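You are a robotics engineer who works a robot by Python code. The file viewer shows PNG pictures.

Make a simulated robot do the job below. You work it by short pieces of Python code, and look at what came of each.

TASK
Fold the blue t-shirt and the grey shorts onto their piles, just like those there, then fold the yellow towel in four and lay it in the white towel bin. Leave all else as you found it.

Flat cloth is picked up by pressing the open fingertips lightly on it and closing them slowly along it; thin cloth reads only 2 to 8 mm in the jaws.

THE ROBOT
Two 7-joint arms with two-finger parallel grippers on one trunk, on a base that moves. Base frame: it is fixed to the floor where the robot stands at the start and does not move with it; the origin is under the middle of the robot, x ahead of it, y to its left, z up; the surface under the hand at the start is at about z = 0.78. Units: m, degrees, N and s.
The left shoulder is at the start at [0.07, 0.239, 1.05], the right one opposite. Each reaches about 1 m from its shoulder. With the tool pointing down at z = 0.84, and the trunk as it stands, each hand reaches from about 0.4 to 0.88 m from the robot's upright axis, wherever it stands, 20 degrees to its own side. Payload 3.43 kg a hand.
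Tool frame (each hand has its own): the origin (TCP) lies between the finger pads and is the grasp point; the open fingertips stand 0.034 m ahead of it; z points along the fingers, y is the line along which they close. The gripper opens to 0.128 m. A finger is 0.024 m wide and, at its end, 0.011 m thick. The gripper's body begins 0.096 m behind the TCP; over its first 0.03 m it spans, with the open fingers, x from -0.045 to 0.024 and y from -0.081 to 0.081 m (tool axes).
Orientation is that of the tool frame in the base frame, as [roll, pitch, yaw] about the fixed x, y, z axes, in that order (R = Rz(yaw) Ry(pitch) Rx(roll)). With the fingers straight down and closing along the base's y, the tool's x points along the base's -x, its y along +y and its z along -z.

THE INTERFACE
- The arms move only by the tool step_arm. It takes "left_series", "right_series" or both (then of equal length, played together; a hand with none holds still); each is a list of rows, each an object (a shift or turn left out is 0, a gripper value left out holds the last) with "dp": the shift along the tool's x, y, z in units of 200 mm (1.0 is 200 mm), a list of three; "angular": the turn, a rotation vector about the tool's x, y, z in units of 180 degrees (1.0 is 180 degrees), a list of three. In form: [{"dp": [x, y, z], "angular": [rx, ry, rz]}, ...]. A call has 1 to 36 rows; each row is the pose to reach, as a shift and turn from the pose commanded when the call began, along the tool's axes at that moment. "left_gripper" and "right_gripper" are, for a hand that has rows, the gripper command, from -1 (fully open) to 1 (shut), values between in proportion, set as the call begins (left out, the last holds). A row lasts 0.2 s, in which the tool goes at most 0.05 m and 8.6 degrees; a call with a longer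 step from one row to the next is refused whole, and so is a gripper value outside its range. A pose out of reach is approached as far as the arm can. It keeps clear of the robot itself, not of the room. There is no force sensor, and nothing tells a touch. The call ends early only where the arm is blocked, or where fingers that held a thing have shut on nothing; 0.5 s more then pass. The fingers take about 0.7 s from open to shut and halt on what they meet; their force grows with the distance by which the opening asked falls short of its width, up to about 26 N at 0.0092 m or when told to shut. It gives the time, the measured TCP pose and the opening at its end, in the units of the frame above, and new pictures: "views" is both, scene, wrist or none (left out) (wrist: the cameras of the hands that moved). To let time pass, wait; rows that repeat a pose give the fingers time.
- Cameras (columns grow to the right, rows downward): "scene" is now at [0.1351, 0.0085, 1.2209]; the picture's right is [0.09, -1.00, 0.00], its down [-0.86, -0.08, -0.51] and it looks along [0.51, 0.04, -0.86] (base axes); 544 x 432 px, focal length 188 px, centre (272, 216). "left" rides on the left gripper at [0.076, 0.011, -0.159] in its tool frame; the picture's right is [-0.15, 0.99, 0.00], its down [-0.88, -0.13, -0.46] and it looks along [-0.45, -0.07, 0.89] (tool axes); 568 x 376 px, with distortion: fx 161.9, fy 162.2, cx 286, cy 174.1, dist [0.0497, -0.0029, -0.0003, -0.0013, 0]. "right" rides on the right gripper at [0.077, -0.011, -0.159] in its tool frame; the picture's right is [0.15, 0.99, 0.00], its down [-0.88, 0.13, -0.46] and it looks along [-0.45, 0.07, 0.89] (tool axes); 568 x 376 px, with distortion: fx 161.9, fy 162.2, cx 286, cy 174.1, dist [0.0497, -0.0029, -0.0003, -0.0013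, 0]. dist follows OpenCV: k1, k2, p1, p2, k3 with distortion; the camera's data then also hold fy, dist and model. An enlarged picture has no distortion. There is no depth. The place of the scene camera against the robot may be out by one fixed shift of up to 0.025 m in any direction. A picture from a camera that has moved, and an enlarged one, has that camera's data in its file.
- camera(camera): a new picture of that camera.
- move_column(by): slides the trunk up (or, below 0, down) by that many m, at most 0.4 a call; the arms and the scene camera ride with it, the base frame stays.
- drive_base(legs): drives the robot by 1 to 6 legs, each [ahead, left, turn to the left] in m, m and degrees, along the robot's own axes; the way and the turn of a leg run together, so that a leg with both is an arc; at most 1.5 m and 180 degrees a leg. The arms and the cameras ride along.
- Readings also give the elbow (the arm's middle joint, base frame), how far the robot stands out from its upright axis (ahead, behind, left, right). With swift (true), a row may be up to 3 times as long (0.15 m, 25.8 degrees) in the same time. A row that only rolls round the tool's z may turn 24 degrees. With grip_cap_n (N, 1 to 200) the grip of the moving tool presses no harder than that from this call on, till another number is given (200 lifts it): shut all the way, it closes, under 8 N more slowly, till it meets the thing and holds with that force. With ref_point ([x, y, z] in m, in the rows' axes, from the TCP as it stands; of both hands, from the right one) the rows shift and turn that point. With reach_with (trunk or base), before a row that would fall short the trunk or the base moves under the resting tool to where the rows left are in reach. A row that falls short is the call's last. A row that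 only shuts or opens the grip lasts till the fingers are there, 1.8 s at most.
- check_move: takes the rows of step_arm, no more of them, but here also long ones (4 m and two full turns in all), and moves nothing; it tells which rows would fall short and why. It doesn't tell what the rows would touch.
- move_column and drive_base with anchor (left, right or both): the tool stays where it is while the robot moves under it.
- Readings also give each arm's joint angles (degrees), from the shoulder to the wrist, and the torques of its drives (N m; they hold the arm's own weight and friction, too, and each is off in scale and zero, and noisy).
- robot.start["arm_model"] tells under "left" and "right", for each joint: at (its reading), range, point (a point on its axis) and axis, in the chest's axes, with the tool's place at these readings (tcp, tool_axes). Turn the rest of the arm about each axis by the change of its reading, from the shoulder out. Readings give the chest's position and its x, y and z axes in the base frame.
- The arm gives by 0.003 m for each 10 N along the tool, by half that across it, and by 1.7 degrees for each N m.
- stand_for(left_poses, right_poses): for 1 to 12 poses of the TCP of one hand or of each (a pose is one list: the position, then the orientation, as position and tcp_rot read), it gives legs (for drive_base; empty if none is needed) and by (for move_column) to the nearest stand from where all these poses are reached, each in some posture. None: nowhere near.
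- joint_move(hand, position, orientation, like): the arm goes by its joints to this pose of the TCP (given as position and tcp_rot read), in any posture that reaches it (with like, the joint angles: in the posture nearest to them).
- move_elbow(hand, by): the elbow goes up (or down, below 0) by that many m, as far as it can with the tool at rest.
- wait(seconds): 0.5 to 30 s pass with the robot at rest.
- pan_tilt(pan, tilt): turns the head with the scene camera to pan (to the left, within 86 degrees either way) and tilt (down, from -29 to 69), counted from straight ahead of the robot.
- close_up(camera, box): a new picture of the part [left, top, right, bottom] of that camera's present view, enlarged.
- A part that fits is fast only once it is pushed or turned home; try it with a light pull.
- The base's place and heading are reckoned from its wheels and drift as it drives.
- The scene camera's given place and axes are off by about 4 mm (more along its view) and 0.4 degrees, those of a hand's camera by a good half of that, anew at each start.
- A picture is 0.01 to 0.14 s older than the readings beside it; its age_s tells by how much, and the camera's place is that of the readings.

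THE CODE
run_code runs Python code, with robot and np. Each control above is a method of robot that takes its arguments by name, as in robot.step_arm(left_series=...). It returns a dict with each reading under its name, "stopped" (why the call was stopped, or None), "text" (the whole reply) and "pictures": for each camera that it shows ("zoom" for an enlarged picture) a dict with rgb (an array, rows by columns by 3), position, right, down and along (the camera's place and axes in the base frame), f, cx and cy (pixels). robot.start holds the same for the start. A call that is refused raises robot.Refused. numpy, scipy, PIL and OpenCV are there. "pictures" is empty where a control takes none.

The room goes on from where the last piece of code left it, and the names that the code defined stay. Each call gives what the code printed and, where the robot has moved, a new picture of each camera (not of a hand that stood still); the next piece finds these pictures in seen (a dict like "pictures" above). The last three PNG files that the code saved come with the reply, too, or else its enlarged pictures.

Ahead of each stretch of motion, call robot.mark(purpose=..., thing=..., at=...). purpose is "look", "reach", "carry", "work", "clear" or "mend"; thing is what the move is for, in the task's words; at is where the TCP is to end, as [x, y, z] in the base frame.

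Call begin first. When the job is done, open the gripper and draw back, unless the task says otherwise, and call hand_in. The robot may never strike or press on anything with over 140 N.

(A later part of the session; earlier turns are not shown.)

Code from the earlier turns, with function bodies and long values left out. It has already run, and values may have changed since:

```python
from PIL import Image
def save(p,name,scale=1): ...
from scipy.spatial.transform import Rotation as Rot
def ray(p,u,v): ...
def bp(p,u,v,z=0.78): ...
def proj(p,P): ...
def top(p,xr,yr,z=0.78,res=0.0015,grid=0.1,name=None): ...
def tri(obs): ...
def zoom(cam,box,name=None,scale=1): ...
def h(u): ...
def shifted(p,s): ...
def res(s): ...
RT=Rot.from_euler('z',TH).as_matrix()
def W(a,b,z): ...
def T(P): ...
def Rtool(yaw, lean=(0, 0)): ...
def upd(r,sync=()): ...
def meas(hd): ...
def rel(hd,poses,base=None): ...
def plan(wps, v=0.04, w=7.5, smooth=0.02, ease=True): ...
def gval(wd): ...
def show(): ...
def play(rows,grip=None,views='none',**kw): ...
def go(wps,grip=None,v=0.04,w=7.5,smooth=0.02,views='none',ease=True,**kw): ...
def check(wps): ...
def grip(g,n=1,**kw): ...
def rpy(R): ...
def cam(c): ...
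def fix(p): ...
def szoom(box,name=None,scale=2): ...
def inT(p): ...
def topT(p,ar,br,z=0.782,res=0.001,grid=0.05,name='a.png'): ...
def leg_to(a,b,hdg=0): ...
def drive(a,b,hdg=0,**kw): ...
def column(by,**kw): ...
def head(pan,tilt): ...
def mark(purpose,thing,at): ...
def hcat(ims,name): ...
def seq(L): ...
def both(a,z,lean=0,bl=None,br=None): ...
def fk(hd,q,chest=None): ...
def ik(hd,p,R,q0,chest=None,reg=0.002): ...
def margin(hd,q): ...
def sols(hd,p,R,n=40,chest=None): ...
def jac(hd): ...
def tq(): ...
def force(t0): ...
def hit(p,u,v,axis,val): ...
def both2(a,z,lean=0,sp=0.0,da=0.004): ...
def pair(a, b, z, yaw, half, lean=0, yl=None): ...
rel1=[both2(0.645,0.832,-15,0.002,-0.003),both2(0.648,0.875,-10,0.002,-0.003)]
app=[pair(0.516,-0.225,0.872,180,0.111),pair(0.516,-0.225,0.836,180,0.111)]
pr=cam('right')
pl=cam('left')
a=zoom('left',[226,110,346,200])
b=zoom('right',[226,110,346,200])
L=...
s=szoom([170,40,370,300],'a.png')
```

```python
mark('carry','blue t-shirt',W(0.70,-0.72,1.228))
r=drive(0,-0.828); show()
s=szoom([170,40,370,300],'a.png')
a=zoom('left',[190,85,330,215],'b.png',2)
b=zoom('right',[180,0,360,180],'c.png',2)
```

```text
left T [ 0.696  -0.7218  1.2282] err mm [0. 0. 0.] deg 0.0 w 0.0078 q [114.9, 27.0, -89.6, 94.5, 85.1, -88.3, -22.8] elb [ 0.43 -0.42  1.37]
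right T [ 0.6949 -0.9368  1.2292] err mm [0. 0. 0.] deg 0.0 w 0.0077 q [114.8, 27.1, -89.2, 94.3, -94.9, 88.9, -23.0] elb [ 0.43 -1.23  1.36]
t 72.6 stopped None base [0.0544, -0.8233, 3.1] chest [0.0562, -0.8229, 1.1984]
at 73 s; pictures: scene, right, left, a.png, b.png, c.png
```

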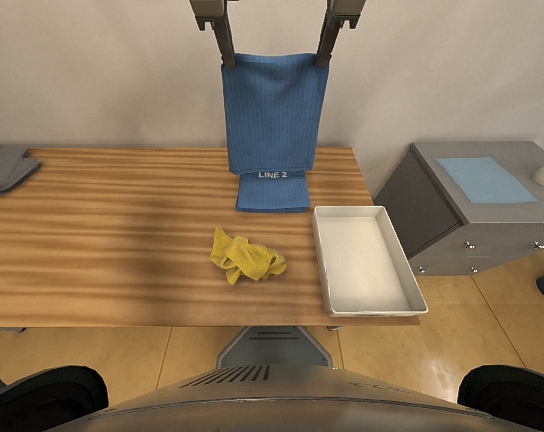

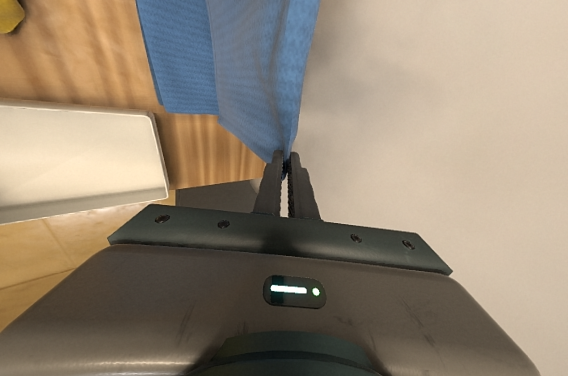

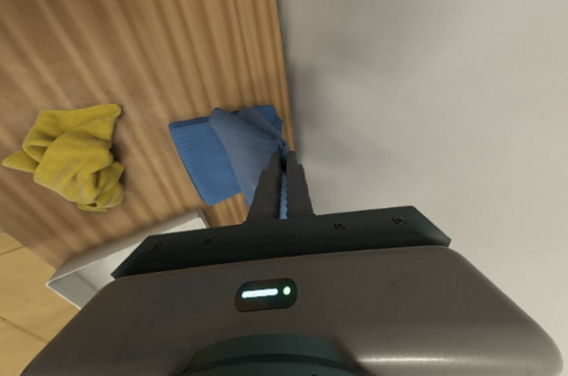

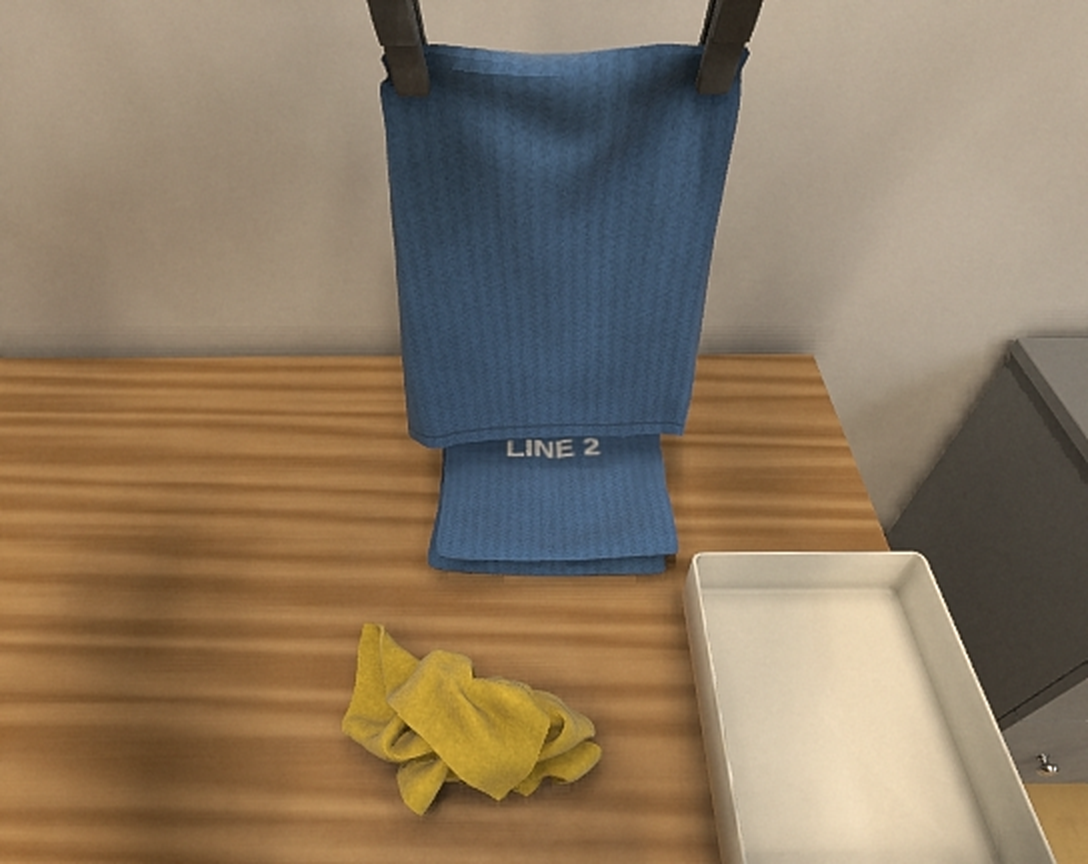

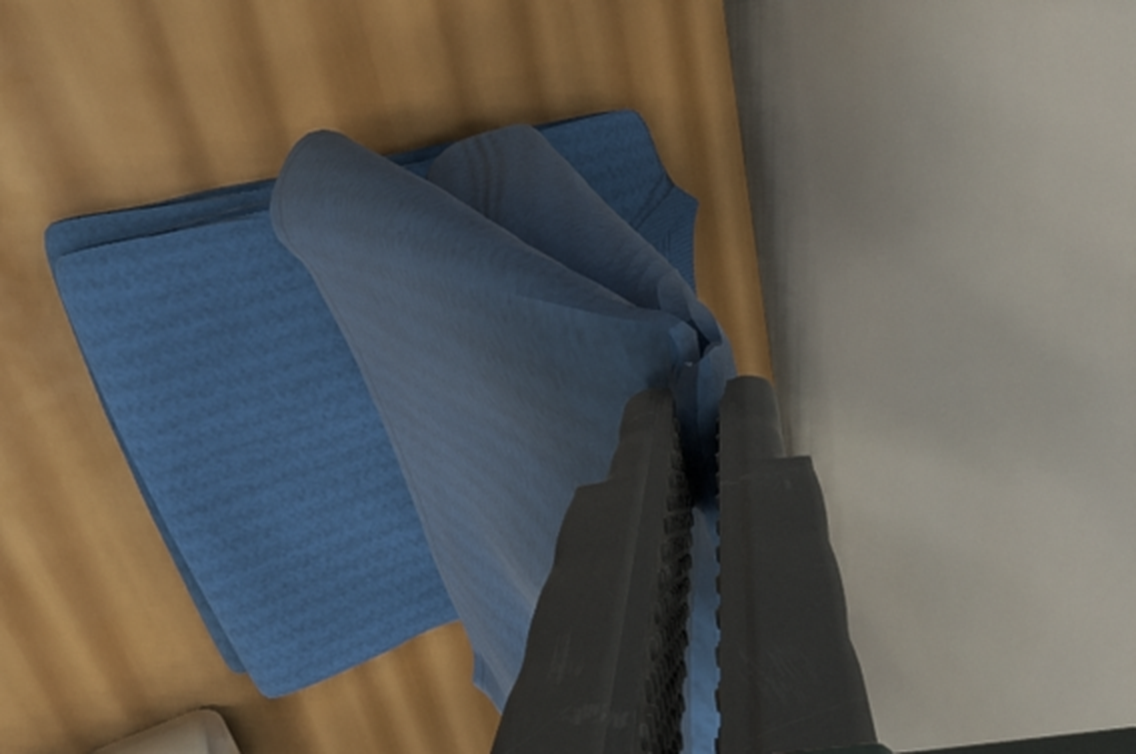

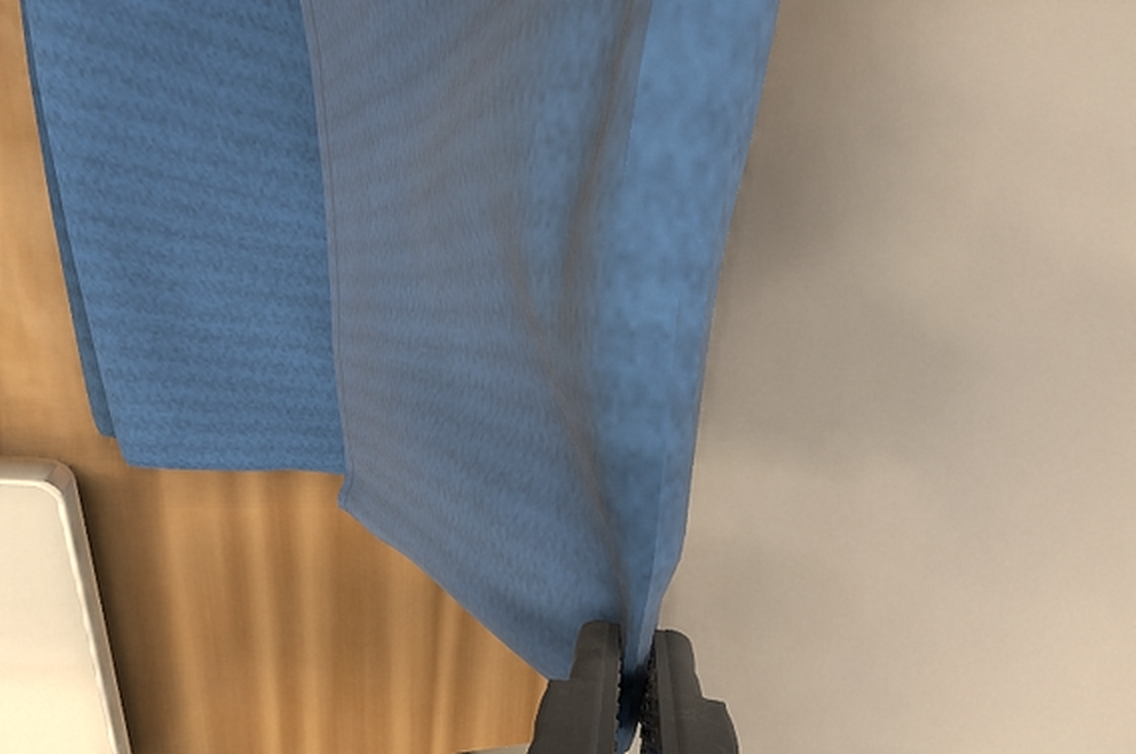

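```python
def tr(*obs):
    P,e=tri([(p,h(u),h(v)) for p,u,v in obs]); return T(P).round(3),[list(x) for x in e]
print('hemL',tr((s,420,446),(a,290,150)))
print('hemR',tr((s,683,432),(b,340,506),(a,475,680)))
print('pile nearL',tr((s,437,553),(a,60,257)),'nearR',tr((s,677,552),(a,268,696),(b,127,465)))
print('low nearL',tr((s,430,568),(a,47,232)),'nearR',tr((s,666,571),(a,235,670),(b,100,433)))
print('farL',hit(a,h(635),h(112),2,0.816).round(3),'collarL',hit(a,h(696),h(200),2,0.818).round(3))
print('shoulder end',hit(a,h(520),h(126),2,0.885).round(3))
```

```text
hemL (array([ 0.686, -0.666,  0.872]), [[np.float64(-1.0), np.float64(0.3)], [np.float64(1.8), np.float64(2.4)]])
hemR (array([ 0.686, -0.963,  0.889]), [[np.float64(-1.3), np.float64(1.4)], [np.float64(1.3), np.float64(-1.4)], [np.float64(1.7), np.float64(4.0)]])
pile nearL (array([ 0.576, -0.691,  0.816]), [[np.float64(0.4), np.float64(-0.1)], [np.float64(-0.8), np.float64(-0.9)]]) nearR (array([ 0.577, -0.959,  0.814]), [[np.float64(0.2), np.float64(0.5)], [np.float64(-0.1), np.float64(2.0)], [np.float64(1.5), np.float64(-1.9)]])
low nearL (array([ 0.573, -0.68 ,  0.792]), [[np.float64(0.6), np.float64(-0.2)], [np.float64(-1.3), np.float64(-1.4)]]) nearR (array([ 0.565, -0.946,  0.793]), [[np.float64(-0.8), np.float64(0.7)], [np.float64(0.3), np.float64(2.7)], [np.float64(1.8), np.float64(-0.7)]])
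farL [ 0.885 -0.682  0.816] collarL [ 0.915 -0.739  0.818]
shoulder end [ 0.791 -0.673  0.885]
at 73 s; pictures: none, as the robot has not moved
```

```python
bc=-0.824
far=[pair(0.86,bc,1.222,90,0.108,38),pair(0.912,bc,1.20,90,0.108,40)]
lay=[pair(0.905,bc,1.178,90,0.108,40),pair(0.85,bc,1.145,90,0.108,40),pair(0.62,bc,0.905,90,0.108,40),pair(0.566,bc,0.863,90,0.108,40)]
out=[pair(0.555,bc,0.872,90,0.108,40),pair(0.51,bc,0.925,90,0.108,35)]
c=check(seq(far+lay+out)); print(c)
if c.startswith('every'):
    mark('carry','blue t-shirt',W(0.912,bc+0.108,1.2))
    r=go(seq(far),v=0.028); show()
    s=szoom([200,70,350,230],'a.png')
    a=zoom('left',[170,85,330,215],'b.png',2)
```

```text
every row is in reach
left T [ 0.9117 -0.7152  1.2007] err mm [-0.3  0.8  0.7] deg 0.3 w 0.0077 q [106.2, 12.0, -92.2, 50.6, 75.6, -69.9, -48.0] elb [ 0.48 -0.53  1.32]
right T [ 0.912  -0.9307  1.2004] err mm [-0.   1.3  0.4] deg 0.3 w 0.0077 q [105.6, 10.7, -91.0, 49.3, -105.3, 70.2, -49.1] elb [ 0.48 -1.11  1.31]
t 75.8 stopped None base [0.0544, -0.8233, 3.1] chest [0.0571, -0.8223, 1.1984]
at 77 s; pictures: scene, right, left, a.png, b.png
```

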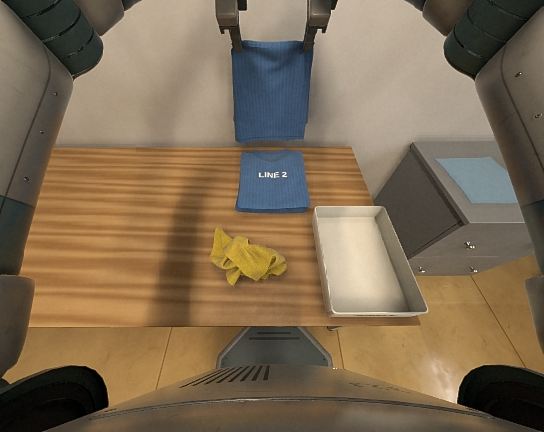

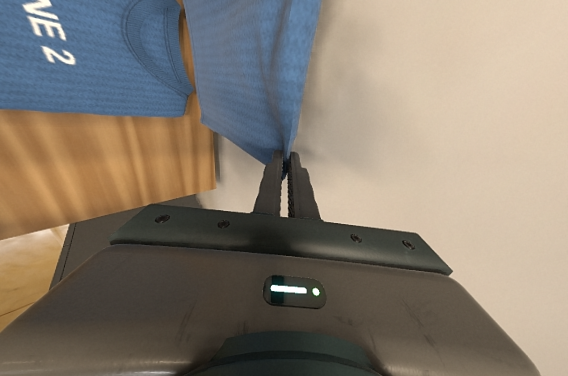

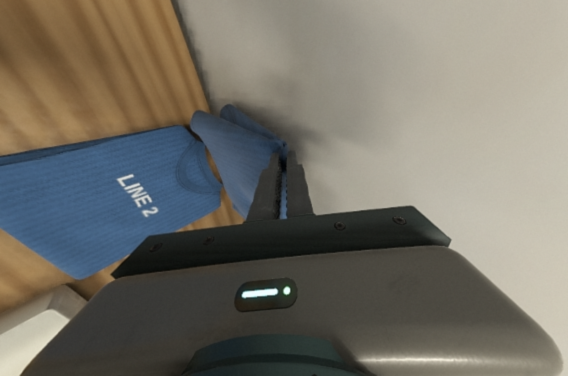

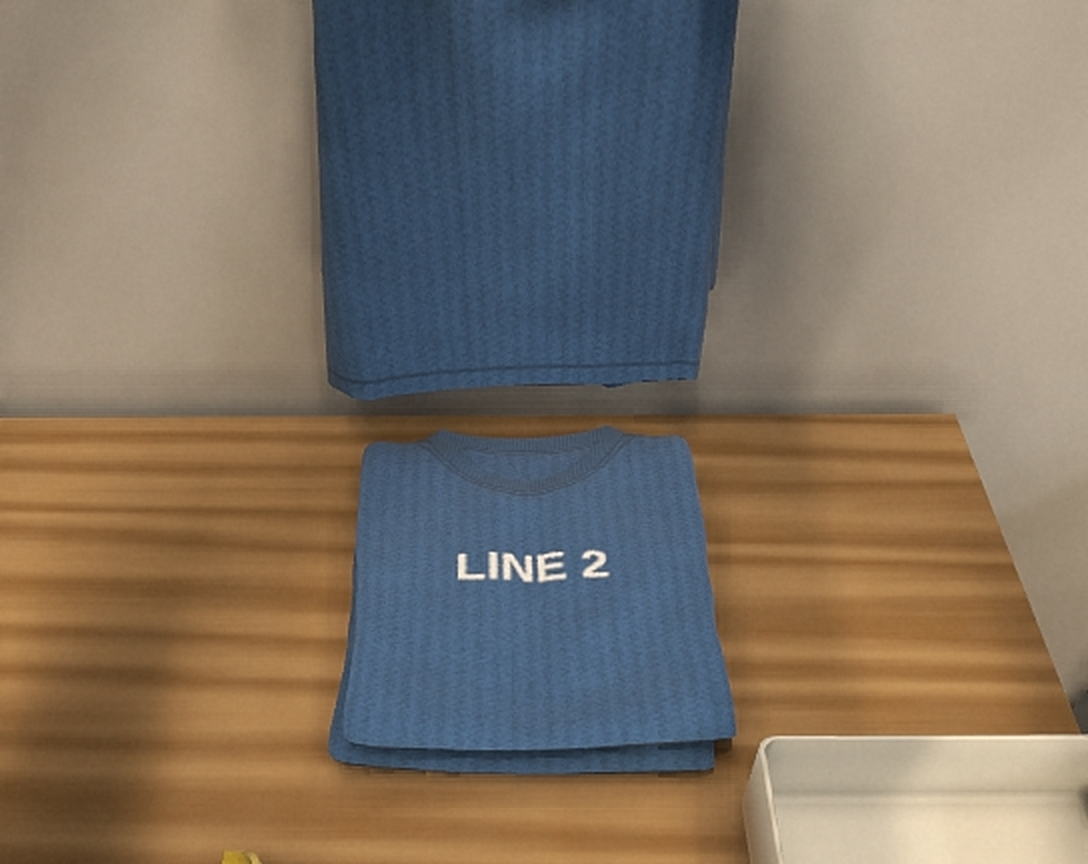

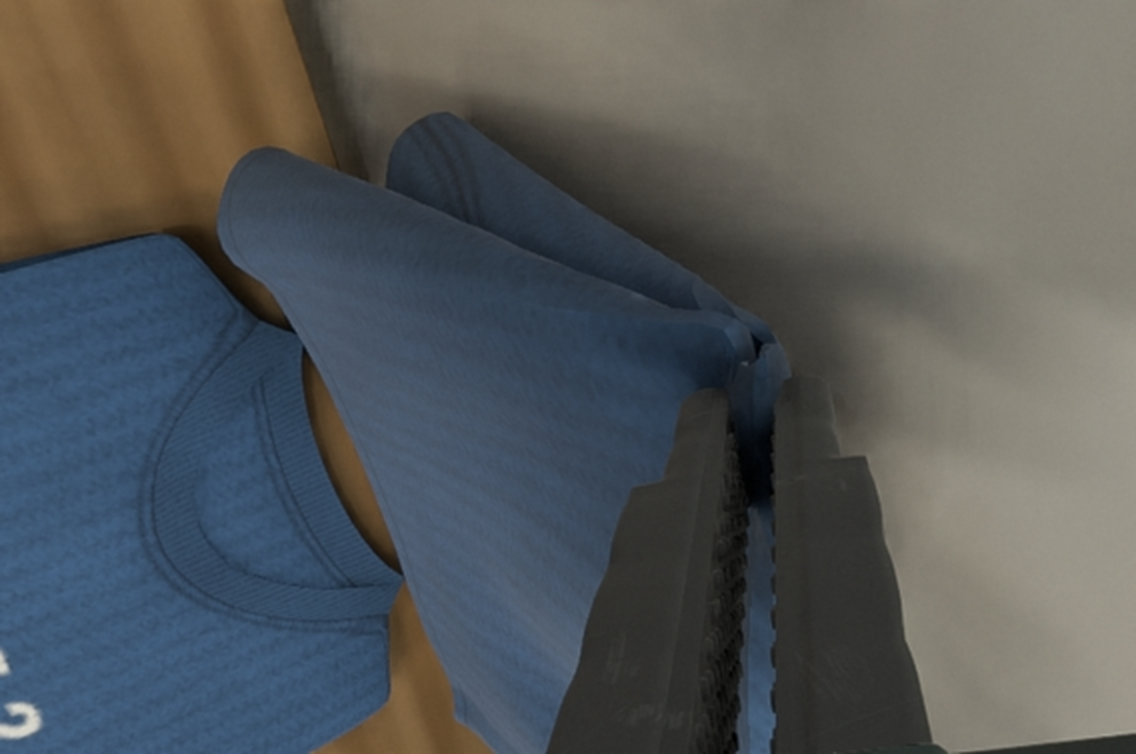

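```python
lay=[pair(0.911,bc,1.162,90,0.108,40),pair(0.858,bc,1.13,90,0.108,40),pair(0.62,bc,0.902,90,0.108,40),pair(0.566,bc,0.864,90,0.108,40)]
mark('carry','blue t-shirt',W(0.566,bc+0.108,0.864))
r=go(seq(lay),v=0.024,smooth=0.008); show()
s=szoom([210,130,340,235],'a.png')
topT(s,(0.5,1.0),(-1.05,-0.6),z=0.83,res=0.0006,name='b.png')
```

```text
left T [ 0.5664 -0.7157  0.8642] err mm [0.4 0.3 0.2] deg 0.2 w 0.0077 q [82.4, 31.1, -109.6, 129.3, 30.2, -87.1, 18.1] elb [ 0.45 -0.39  1.14]
right T [ 0.5667 -0.9313  0.8643] err mm [0.7 0.7 0.3] deg 0.3 w 0.0077 q [81.8, 30.6, -108.8, 128.8, -149.9, 87.2, 17.1] elb [ 0.44 -1.26  1.13]
t 81.7 stopped None base [0.0544, -0.8233, 3.1] chest [0.0556, -0.8224, 1.1989]
at 82 s; pictures: scene, right, left, a.png, b.png
```

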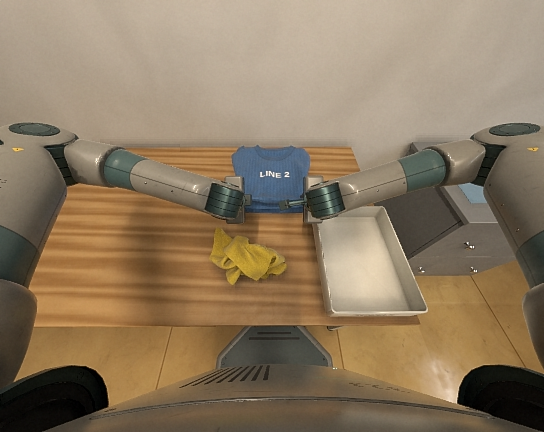

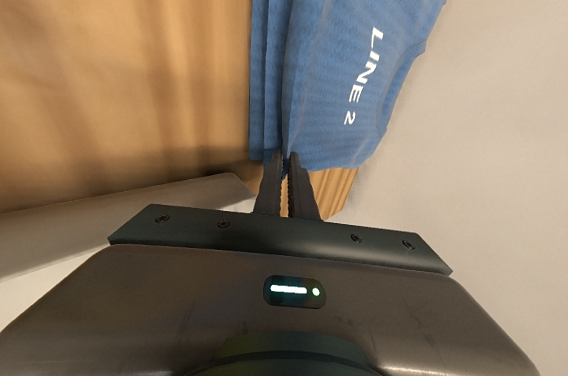

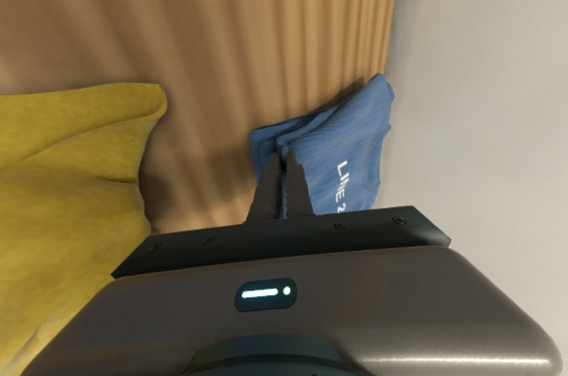

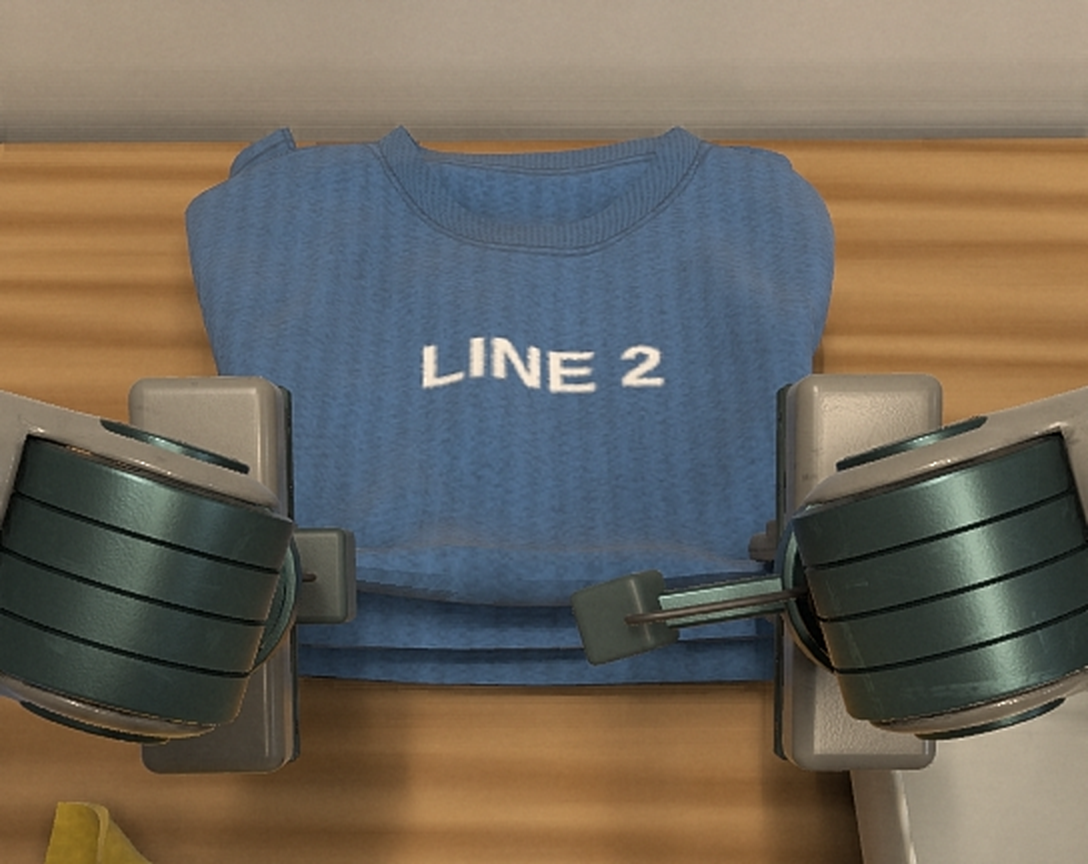

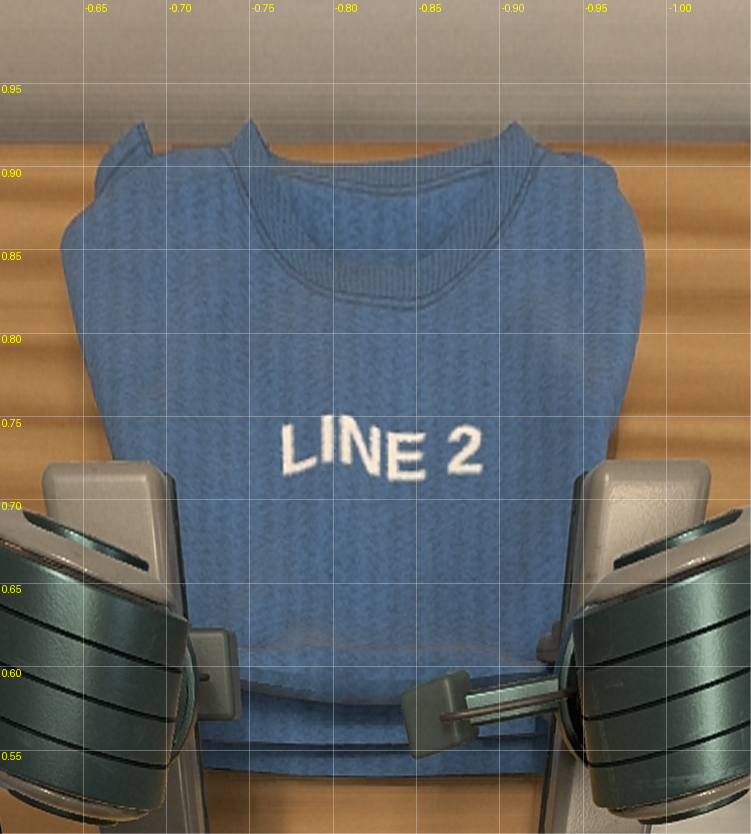

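```python
a=zoom('left',[240,60,420,220],'a.png',2)
b=zoom('right',[240,0,460,200],'b.png',2)
```

```text
at 82 s; pictures: a.png, b.png
```

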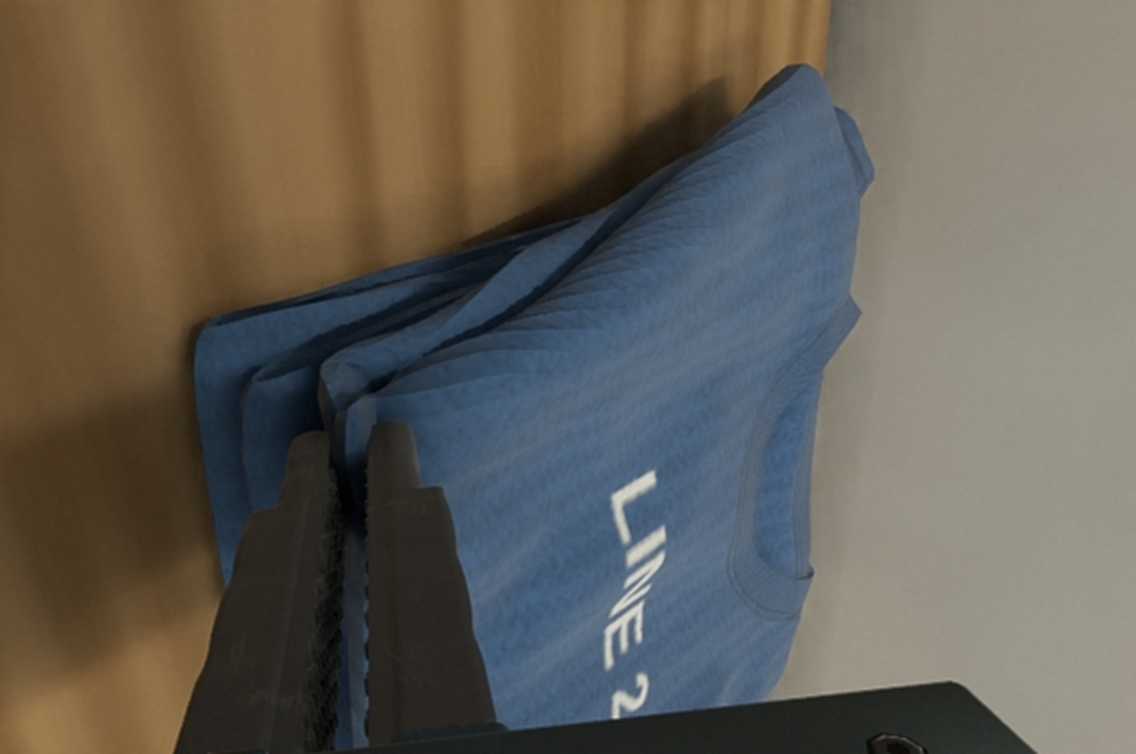

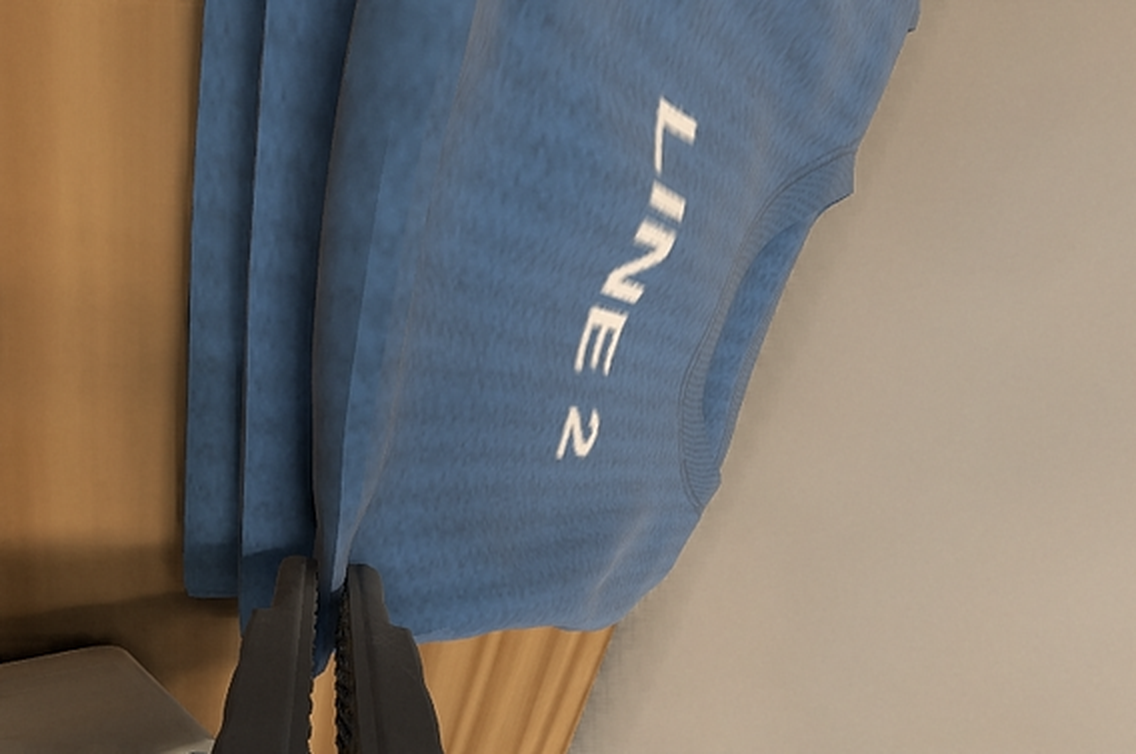

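```python
mark('clear','blue t-shirt',W(0.53,bc+0.13,0.98))
out=[pair(0.565,bc,0.866,90,0.108,40),pair(0.558,bc,0.874,90,0.108,40),pair(0.528,bc,0.912,90,0.11,38),pair(0.56,bc,0.98,90,0.17,28)]
r=go(seq(out),grip={'left':0.036,'right':0.036},v=[0.003,0.012,0.03,0.04],ease=False,smooth=0.01); show()
s=szoom([215,135,335,225],'a.png')
a=zoom('left',[200,60,400,220],'b.png',2)
b=zoom('right',[150,0,400,200],'c.png',2)
```

```text
left T [ 0.5595 -0.6537  0.9801] err mm [-0.5  0.3  0.1] deg 0.2 w 0.0357 q [96.9, 42.7, -100.1, 131.8, 61.8, -82.8, 2.7] elb [ 0.41 -0.32  1.23]
right T [ 0.5603 -0.9933  0.98  ] err mm [ 0.3  0.7 -0. ] deg 0.3 w 0.0357 q [96.1, 42.0, -99.0, 131.3, -118.3, 83.1, 2.0] elb [ 0.4  -1.33  1.23]
t 83.7 stopped None base [0.0544, -0.8233, 3.1] chest [0.0553, -0.8225, 1.1986]
at 84 s; pictures: scene, right, left, a.png, b.png, c.png
```

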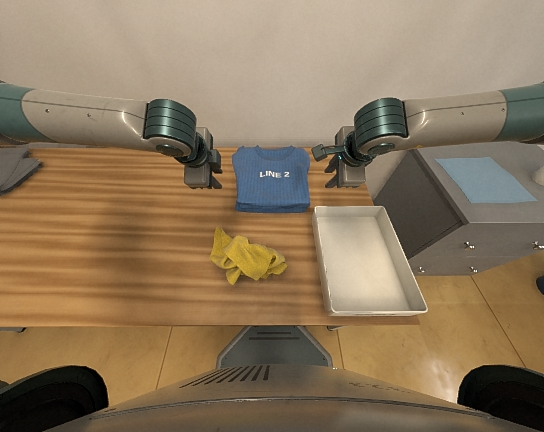

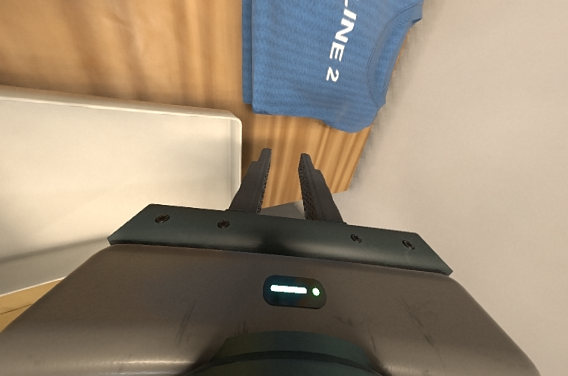

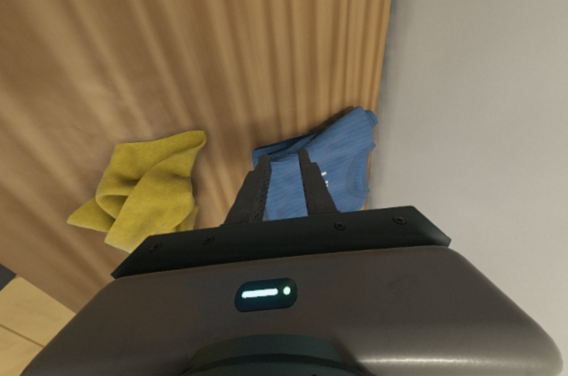

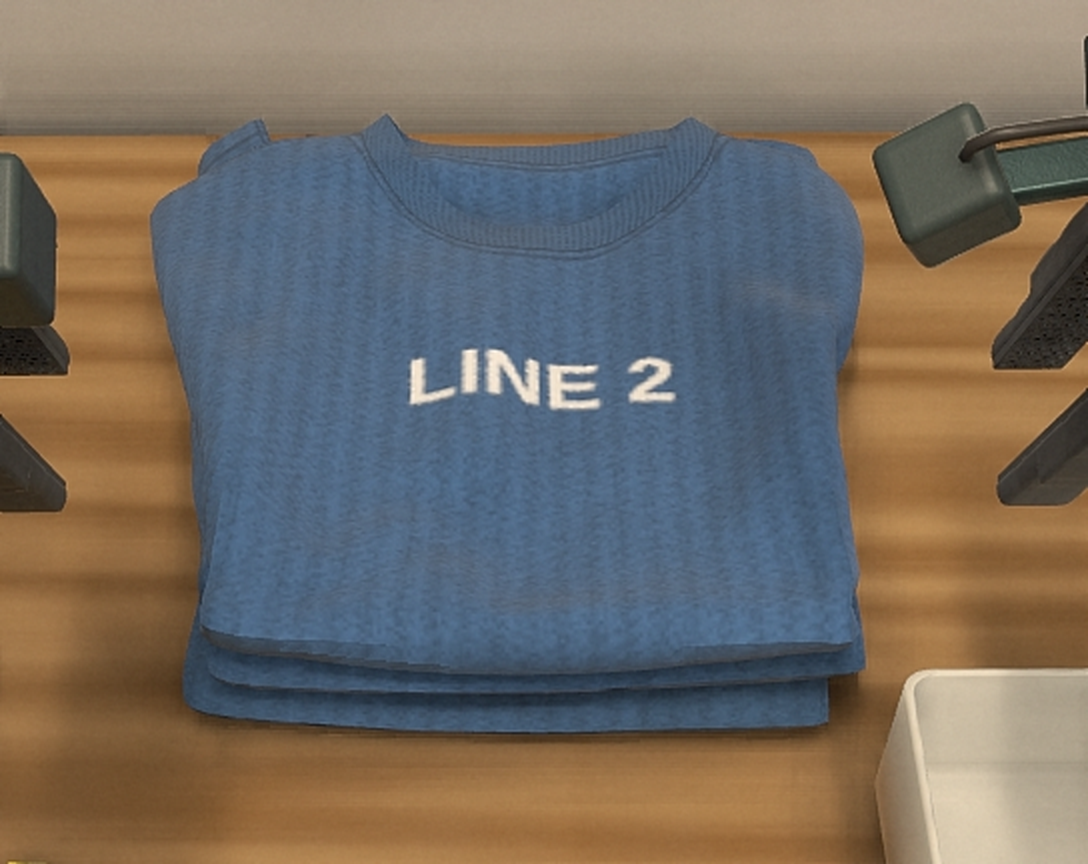

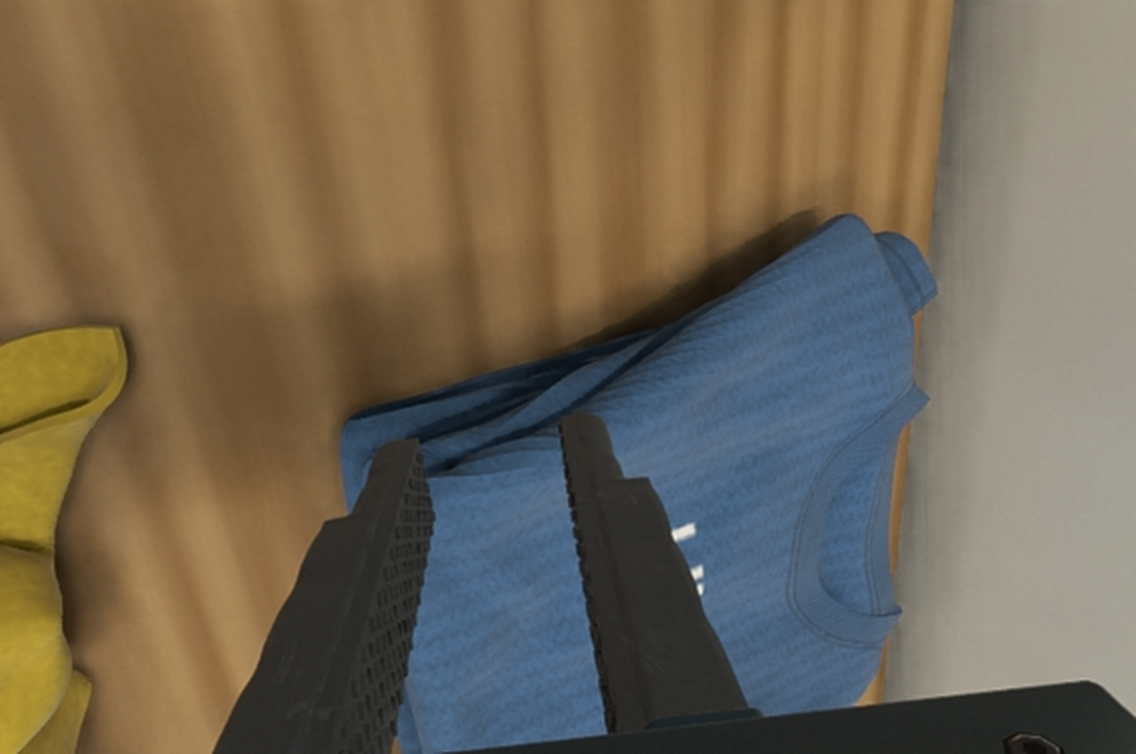

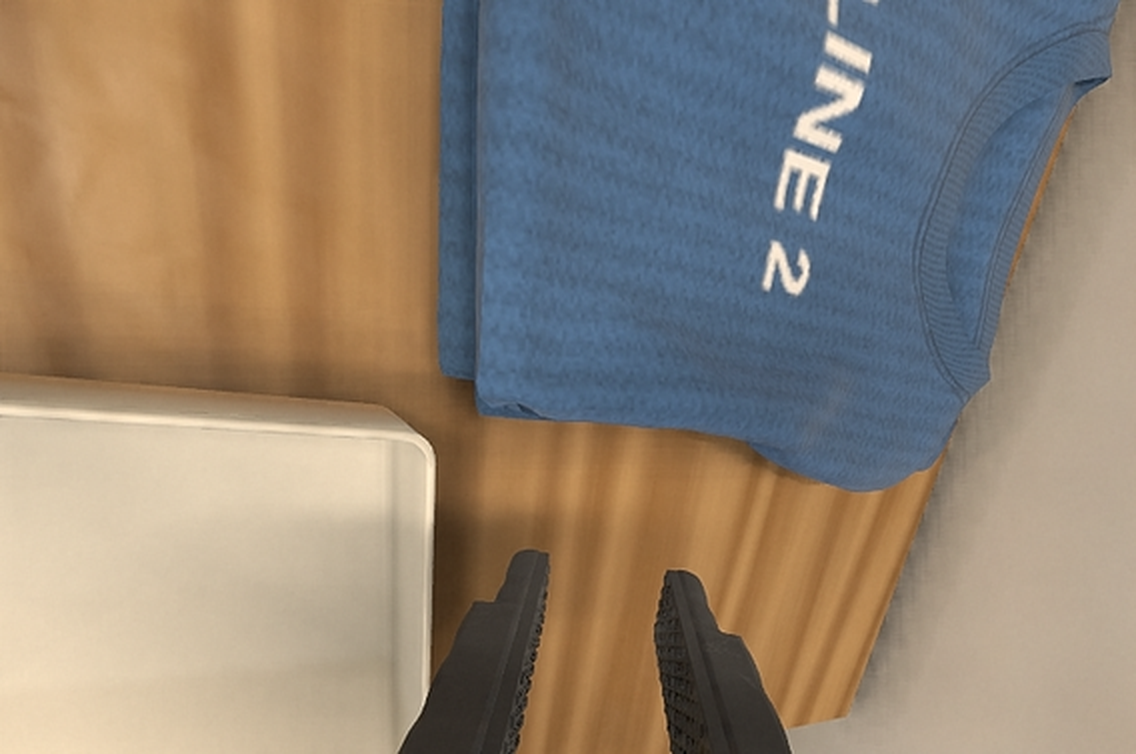

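```python
def tr(*obs):
    P,e=tri([(p,h(u),h(v)) for p,u,v in obs]); return T(P).round(3),round(float(np.abs(e).max()),1)
print('collarL',tr((s,387,114),(a,929,399),(b,1111,78)))
print('collarR',tr((s,690,117),(a,902,611),(b,990,381)))
print('shoulderL',tr((s,151,213),(a,848,214)))
print('hemL',tr((s,261,119),(a,937,292)),tr((s,203,160),(a,890,232)))
print('shoulderR',tr((s,862,230),(b,868,491)),tr((s,812,152),(b,945,450)))
print('2',tr((s,675,401),(b,763,291)))
print('nearR',tr((s,852,643),(b,480,398)))
print('pile nearR',tr((s,863,670),(b,480,414)),'low',tr((s,828,722),(b,441,375)))
topT(s,(0.5,1.0),(-1.05,-0.6),z=0.84,res=0.0006,name='a.png')
```

```text
collarL (array([ 0.916, -0.753,  0.837]), 3.2)
collarR (array([ 0.916, -0.909,  0.834]), 3.4)
shoulderL (array([ 0.846, -0.638,  0.83 ]), 2.8)
hemL (array([ 0.907, -0.689,  0.841]), 2.5) (array([ 0.899, -0.656,  0.818]), 5.9)
shoulderR (array([ 0.823, -0.984,  0.841]), 0.3) (array([ 0.791, -0.947,  0.905]), 1.5)
2 (array([ 0.708, -0.889,  0.837]), 1.6)
nearR (array([ 0.565, -0.949,  0.847]), 1.1)
pile nearR (array([ 0.575, -0.96 ,  0.816]), 1.0) low (array([ 0.561, -0.947,  0.798]), 1.0)
at 84 s; pictures: a.png
```

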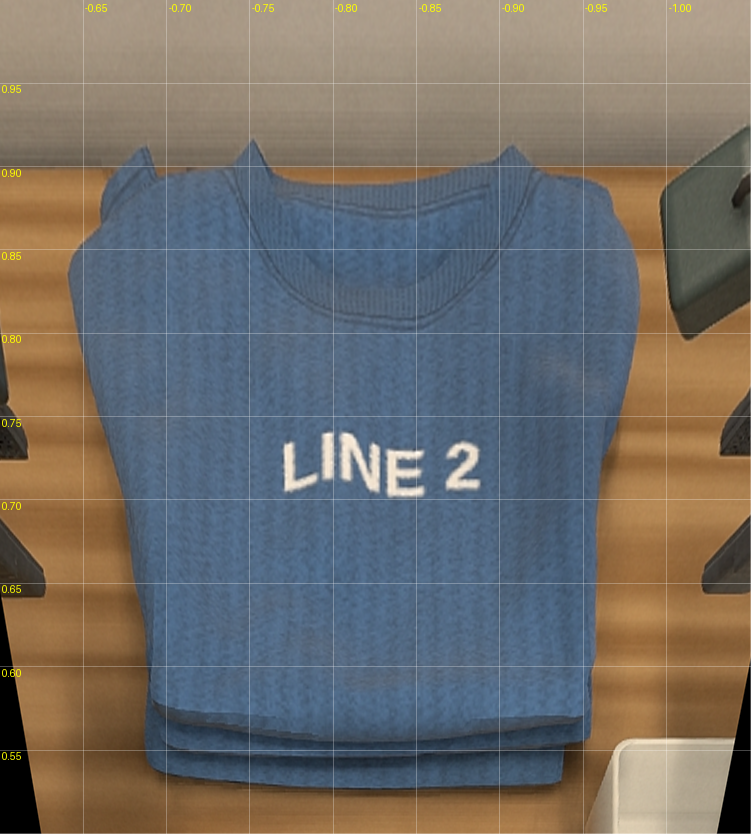

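```python
import os,glob
print(sorted(os.listdir('.'))[-200:])
```

```text
['.link', '.mark', '.new', '.shown', 'a.png', 'b.png', 'c.png', 'now.json', 'pics', 'printed.txt', 'sR.png', 't0.png', 't1.png', 't2.png']
at 84 s; pictures: none, as the robot has not moved
```

```python
def handcam(hd,p,R):
    c={'left':([0.076,0.011,-0.159],[-0.15,0.99,0],[-0.88,-0.13,-0.46],[-0.45,-0.07,0.89]),'right':([0.077,-0.011,-0.159],[0.15,0.99,0],[-0.88,0.13,-0.46],[-0.45,0.07,0.89])}[hd]
    return dict(position=p+R@c[0],right=R@c[1],down=R@c[2],along=R@c[3],f=161.9,fy=162.2,cx=286,cy=174.1,dist=np.array([0.0497,-0.0029,-0.0003,-0.0013,0]))
pc=handcam('left',W(0.3636,0.068,1.0646),Rtool(90,(-10,0)))
for uv in [(256,175),(232,215),(246,150),(135,218)]:
    print(uv,[hit(pc,*uv,1,bb).round(3) for bb in (-0.18,-0.254,-0.33)])
for aa in (0,0.05,0.1,0.15,0.2): print(aa,[np.round(proj(pc,W(aa,bb,0.78))) for bb in (-0.19,-0.32)])
for ln in (0,15,25,35):
    print(ln,check({'left':[(W(0.80,-0.70,0.93),Rtool(180,(ln,0))),(W(0.872-0.034*np.sin(np.radians(ln)),-0.70,0.86),Rtool(180,(ln,0)))]}))
```

```text
(256, 175) [array([ 0.096, -0.18 ,  0.59 ]), array([ 0.026, -0.254,  0.446]), array([-0.046, -0.33 ,  0.298])]
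(232, 215) [array([ 0.111, -0.18 ,  0.86 ]), array([ 0.044, -0.254,  0.777]), array([-0.024, -0.33 ,  0.693])]
(246, 150) [array([-0.12 , -0.18 ,  0.198]), array([-0.239, -0.254, -0.036]), array([-0.362, -0.33 , -0.275])]
(135, 218) [array([-0.256, -0.18 ,  0.87 ]), array([-0.407, -0.254,  0.79 ]), array([-0.561, -0.33 ,  0.708])]
0 [array([216., 202.]), array([226., 227.])]
0.05 [array([228., 201.]), array([237., 227.])]
0.1 [array([240., 201.]), array([249., 227.])]
0.15 [array([253., 201.]), array([261., 228.])]
0.2 [array([266., 201.]), array([273., 228.])]
0 left hand would fall short: row 2 (row 2: the arm is stretched; short by 0.062 m and 0.0 degrees; no clear posture reaches the last pose from here; it does with the base 0.1 m ahead and 0.0 to the left and the trunk moved by -0.15; it does with the tool turned by [2.0, -30.0, 0.0] degrees about the base axes; with reach_with the robot looks for a place from which the rows are in reach)
15 every row is in reach
25 every row is in reach
35 every row is in reach
at 84 s; pictures: scene
```

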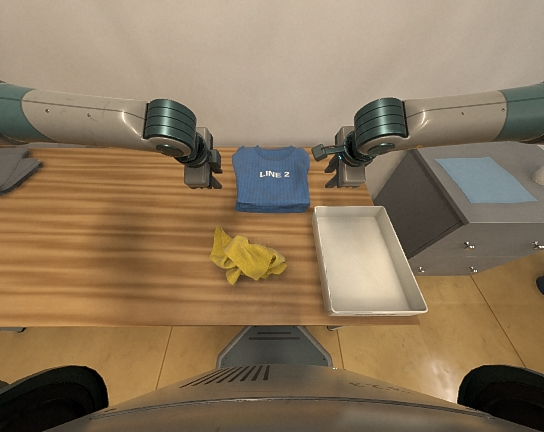

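```python
def Rsh(side,phi,psi):
    # side +1 left, -1 right; psi: fingertips swing inward; phi: then toward +a
    R0=Rot.from_euler('xyz',[180,0,180],degrees=True).as_matrix()
    return RT@Rot.from_rotvec([0,-np.radians(phi),0]).as_matrix()@Rot.from_rotvec([-side*np.radians(psi),0,0]).as_matrix()@R0
def tip(a,b,z,R): return (W(a,b,z)-0.034*R[:,2],R)
def shl(a,z,phi,psi,bl,br,da=0): return {'left':tip(a+da,bl,z,Rsh(1,phi,psi)),'right':tip(a-da,br,z,Rsh(-1,phi,psi))}
print(T(Rsh(1,0,45)[:,2]).round(2),T(Rsh(1,20,0)[:,2]).round(2))
mark('mend','blue t-shirt',W(0.87,-0.71,0.9))
r=drive(0.07,-0.828); print(r['stopped'])
wp=seq([shl(0.85,0.90,10,0,-0.70,-0.95),shl(0.877,0.868,10,0,-0.708,-0.942)])
rest=seq([shl(0.877,0.825,10,0,-0.708,-0.942),shl(0.75,0.97,35,30,-0.708,-0.942),shl(0.615,1.11,60,65,-0.708,-0.942),shl(0.75,0.97,40,60,-0.708,-0.942),shl(0.875,0.84,18,45,-0.708,-0.942)])
c=check({hd:wp[hd]+rest[hd] for hd in wp}); print(c)
```

```text
[-0.   -0.71 -0.71] [ 0.34  0.   -0.94]
None
every row is in reach
at 86 s; pictures: scene, right, left
```

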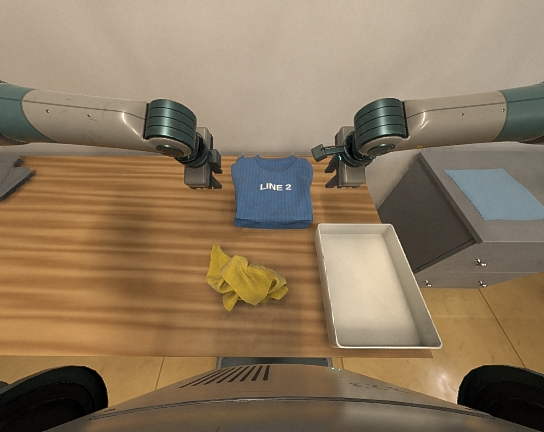

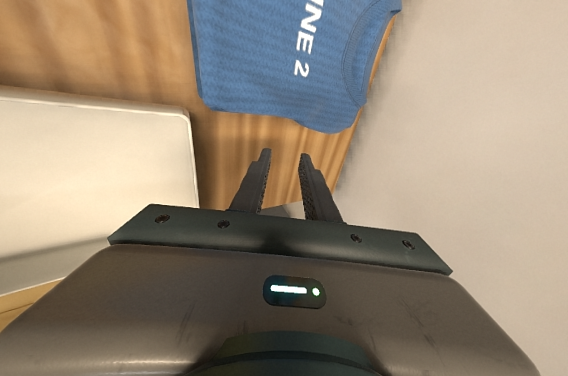

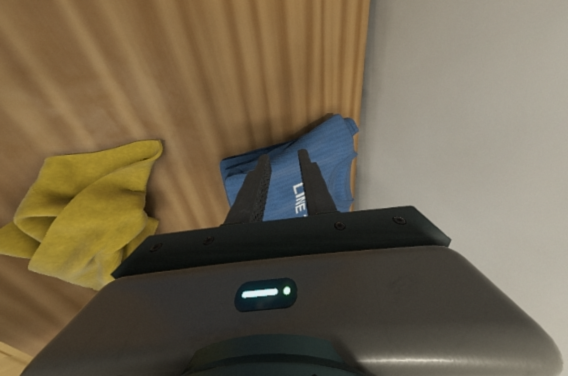

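```python
r=go(wp,grip={'left':0.04,'right':0.04},v=[0.04,0.025]); show()
a=zoom('left',[196,70,376,210],'a.png',2)
b=zoom('right',[196,70,376,210],'b.png',2)
pr=cam('right'); pl=cam('left')
hcat([topT(pl,(0.6,1.0),(-1.02,-0.6),z=0.838,res=0.0006,name=None),topT(pr,(0.6,1.0),(-1.02,-0.6),z=0.838,res=0.0006,name=None)],'c.png')
```

```text
left T [ 0.8715 -0.7076  0.9007] err mm [ 0.4  0.4 -0.8] deg 0.2 w 0.0398 q [84.3, 15.3, -88.4, 58.0, 78.2, -79.7, 43.5] elb [ 0.56 -0.5   1.16]
right T [ 0.8715 -0.9417  0.9014] err mm [ 0.4  0.3 -0.1] deg 0.3 w 0.0398 q [90.7, 15.1, -103.1, 58.7, -89.9, 71.7, -135.2] elb [ 0.56 -1.15  1.2 ]
t 89.1 stopped None base [0.1185, -0.82, 4.1] chest [0.1255, -0.8207, 1.1979]
at 89 s; pictures: scene, right, left, a.png, b.png, c.png
```

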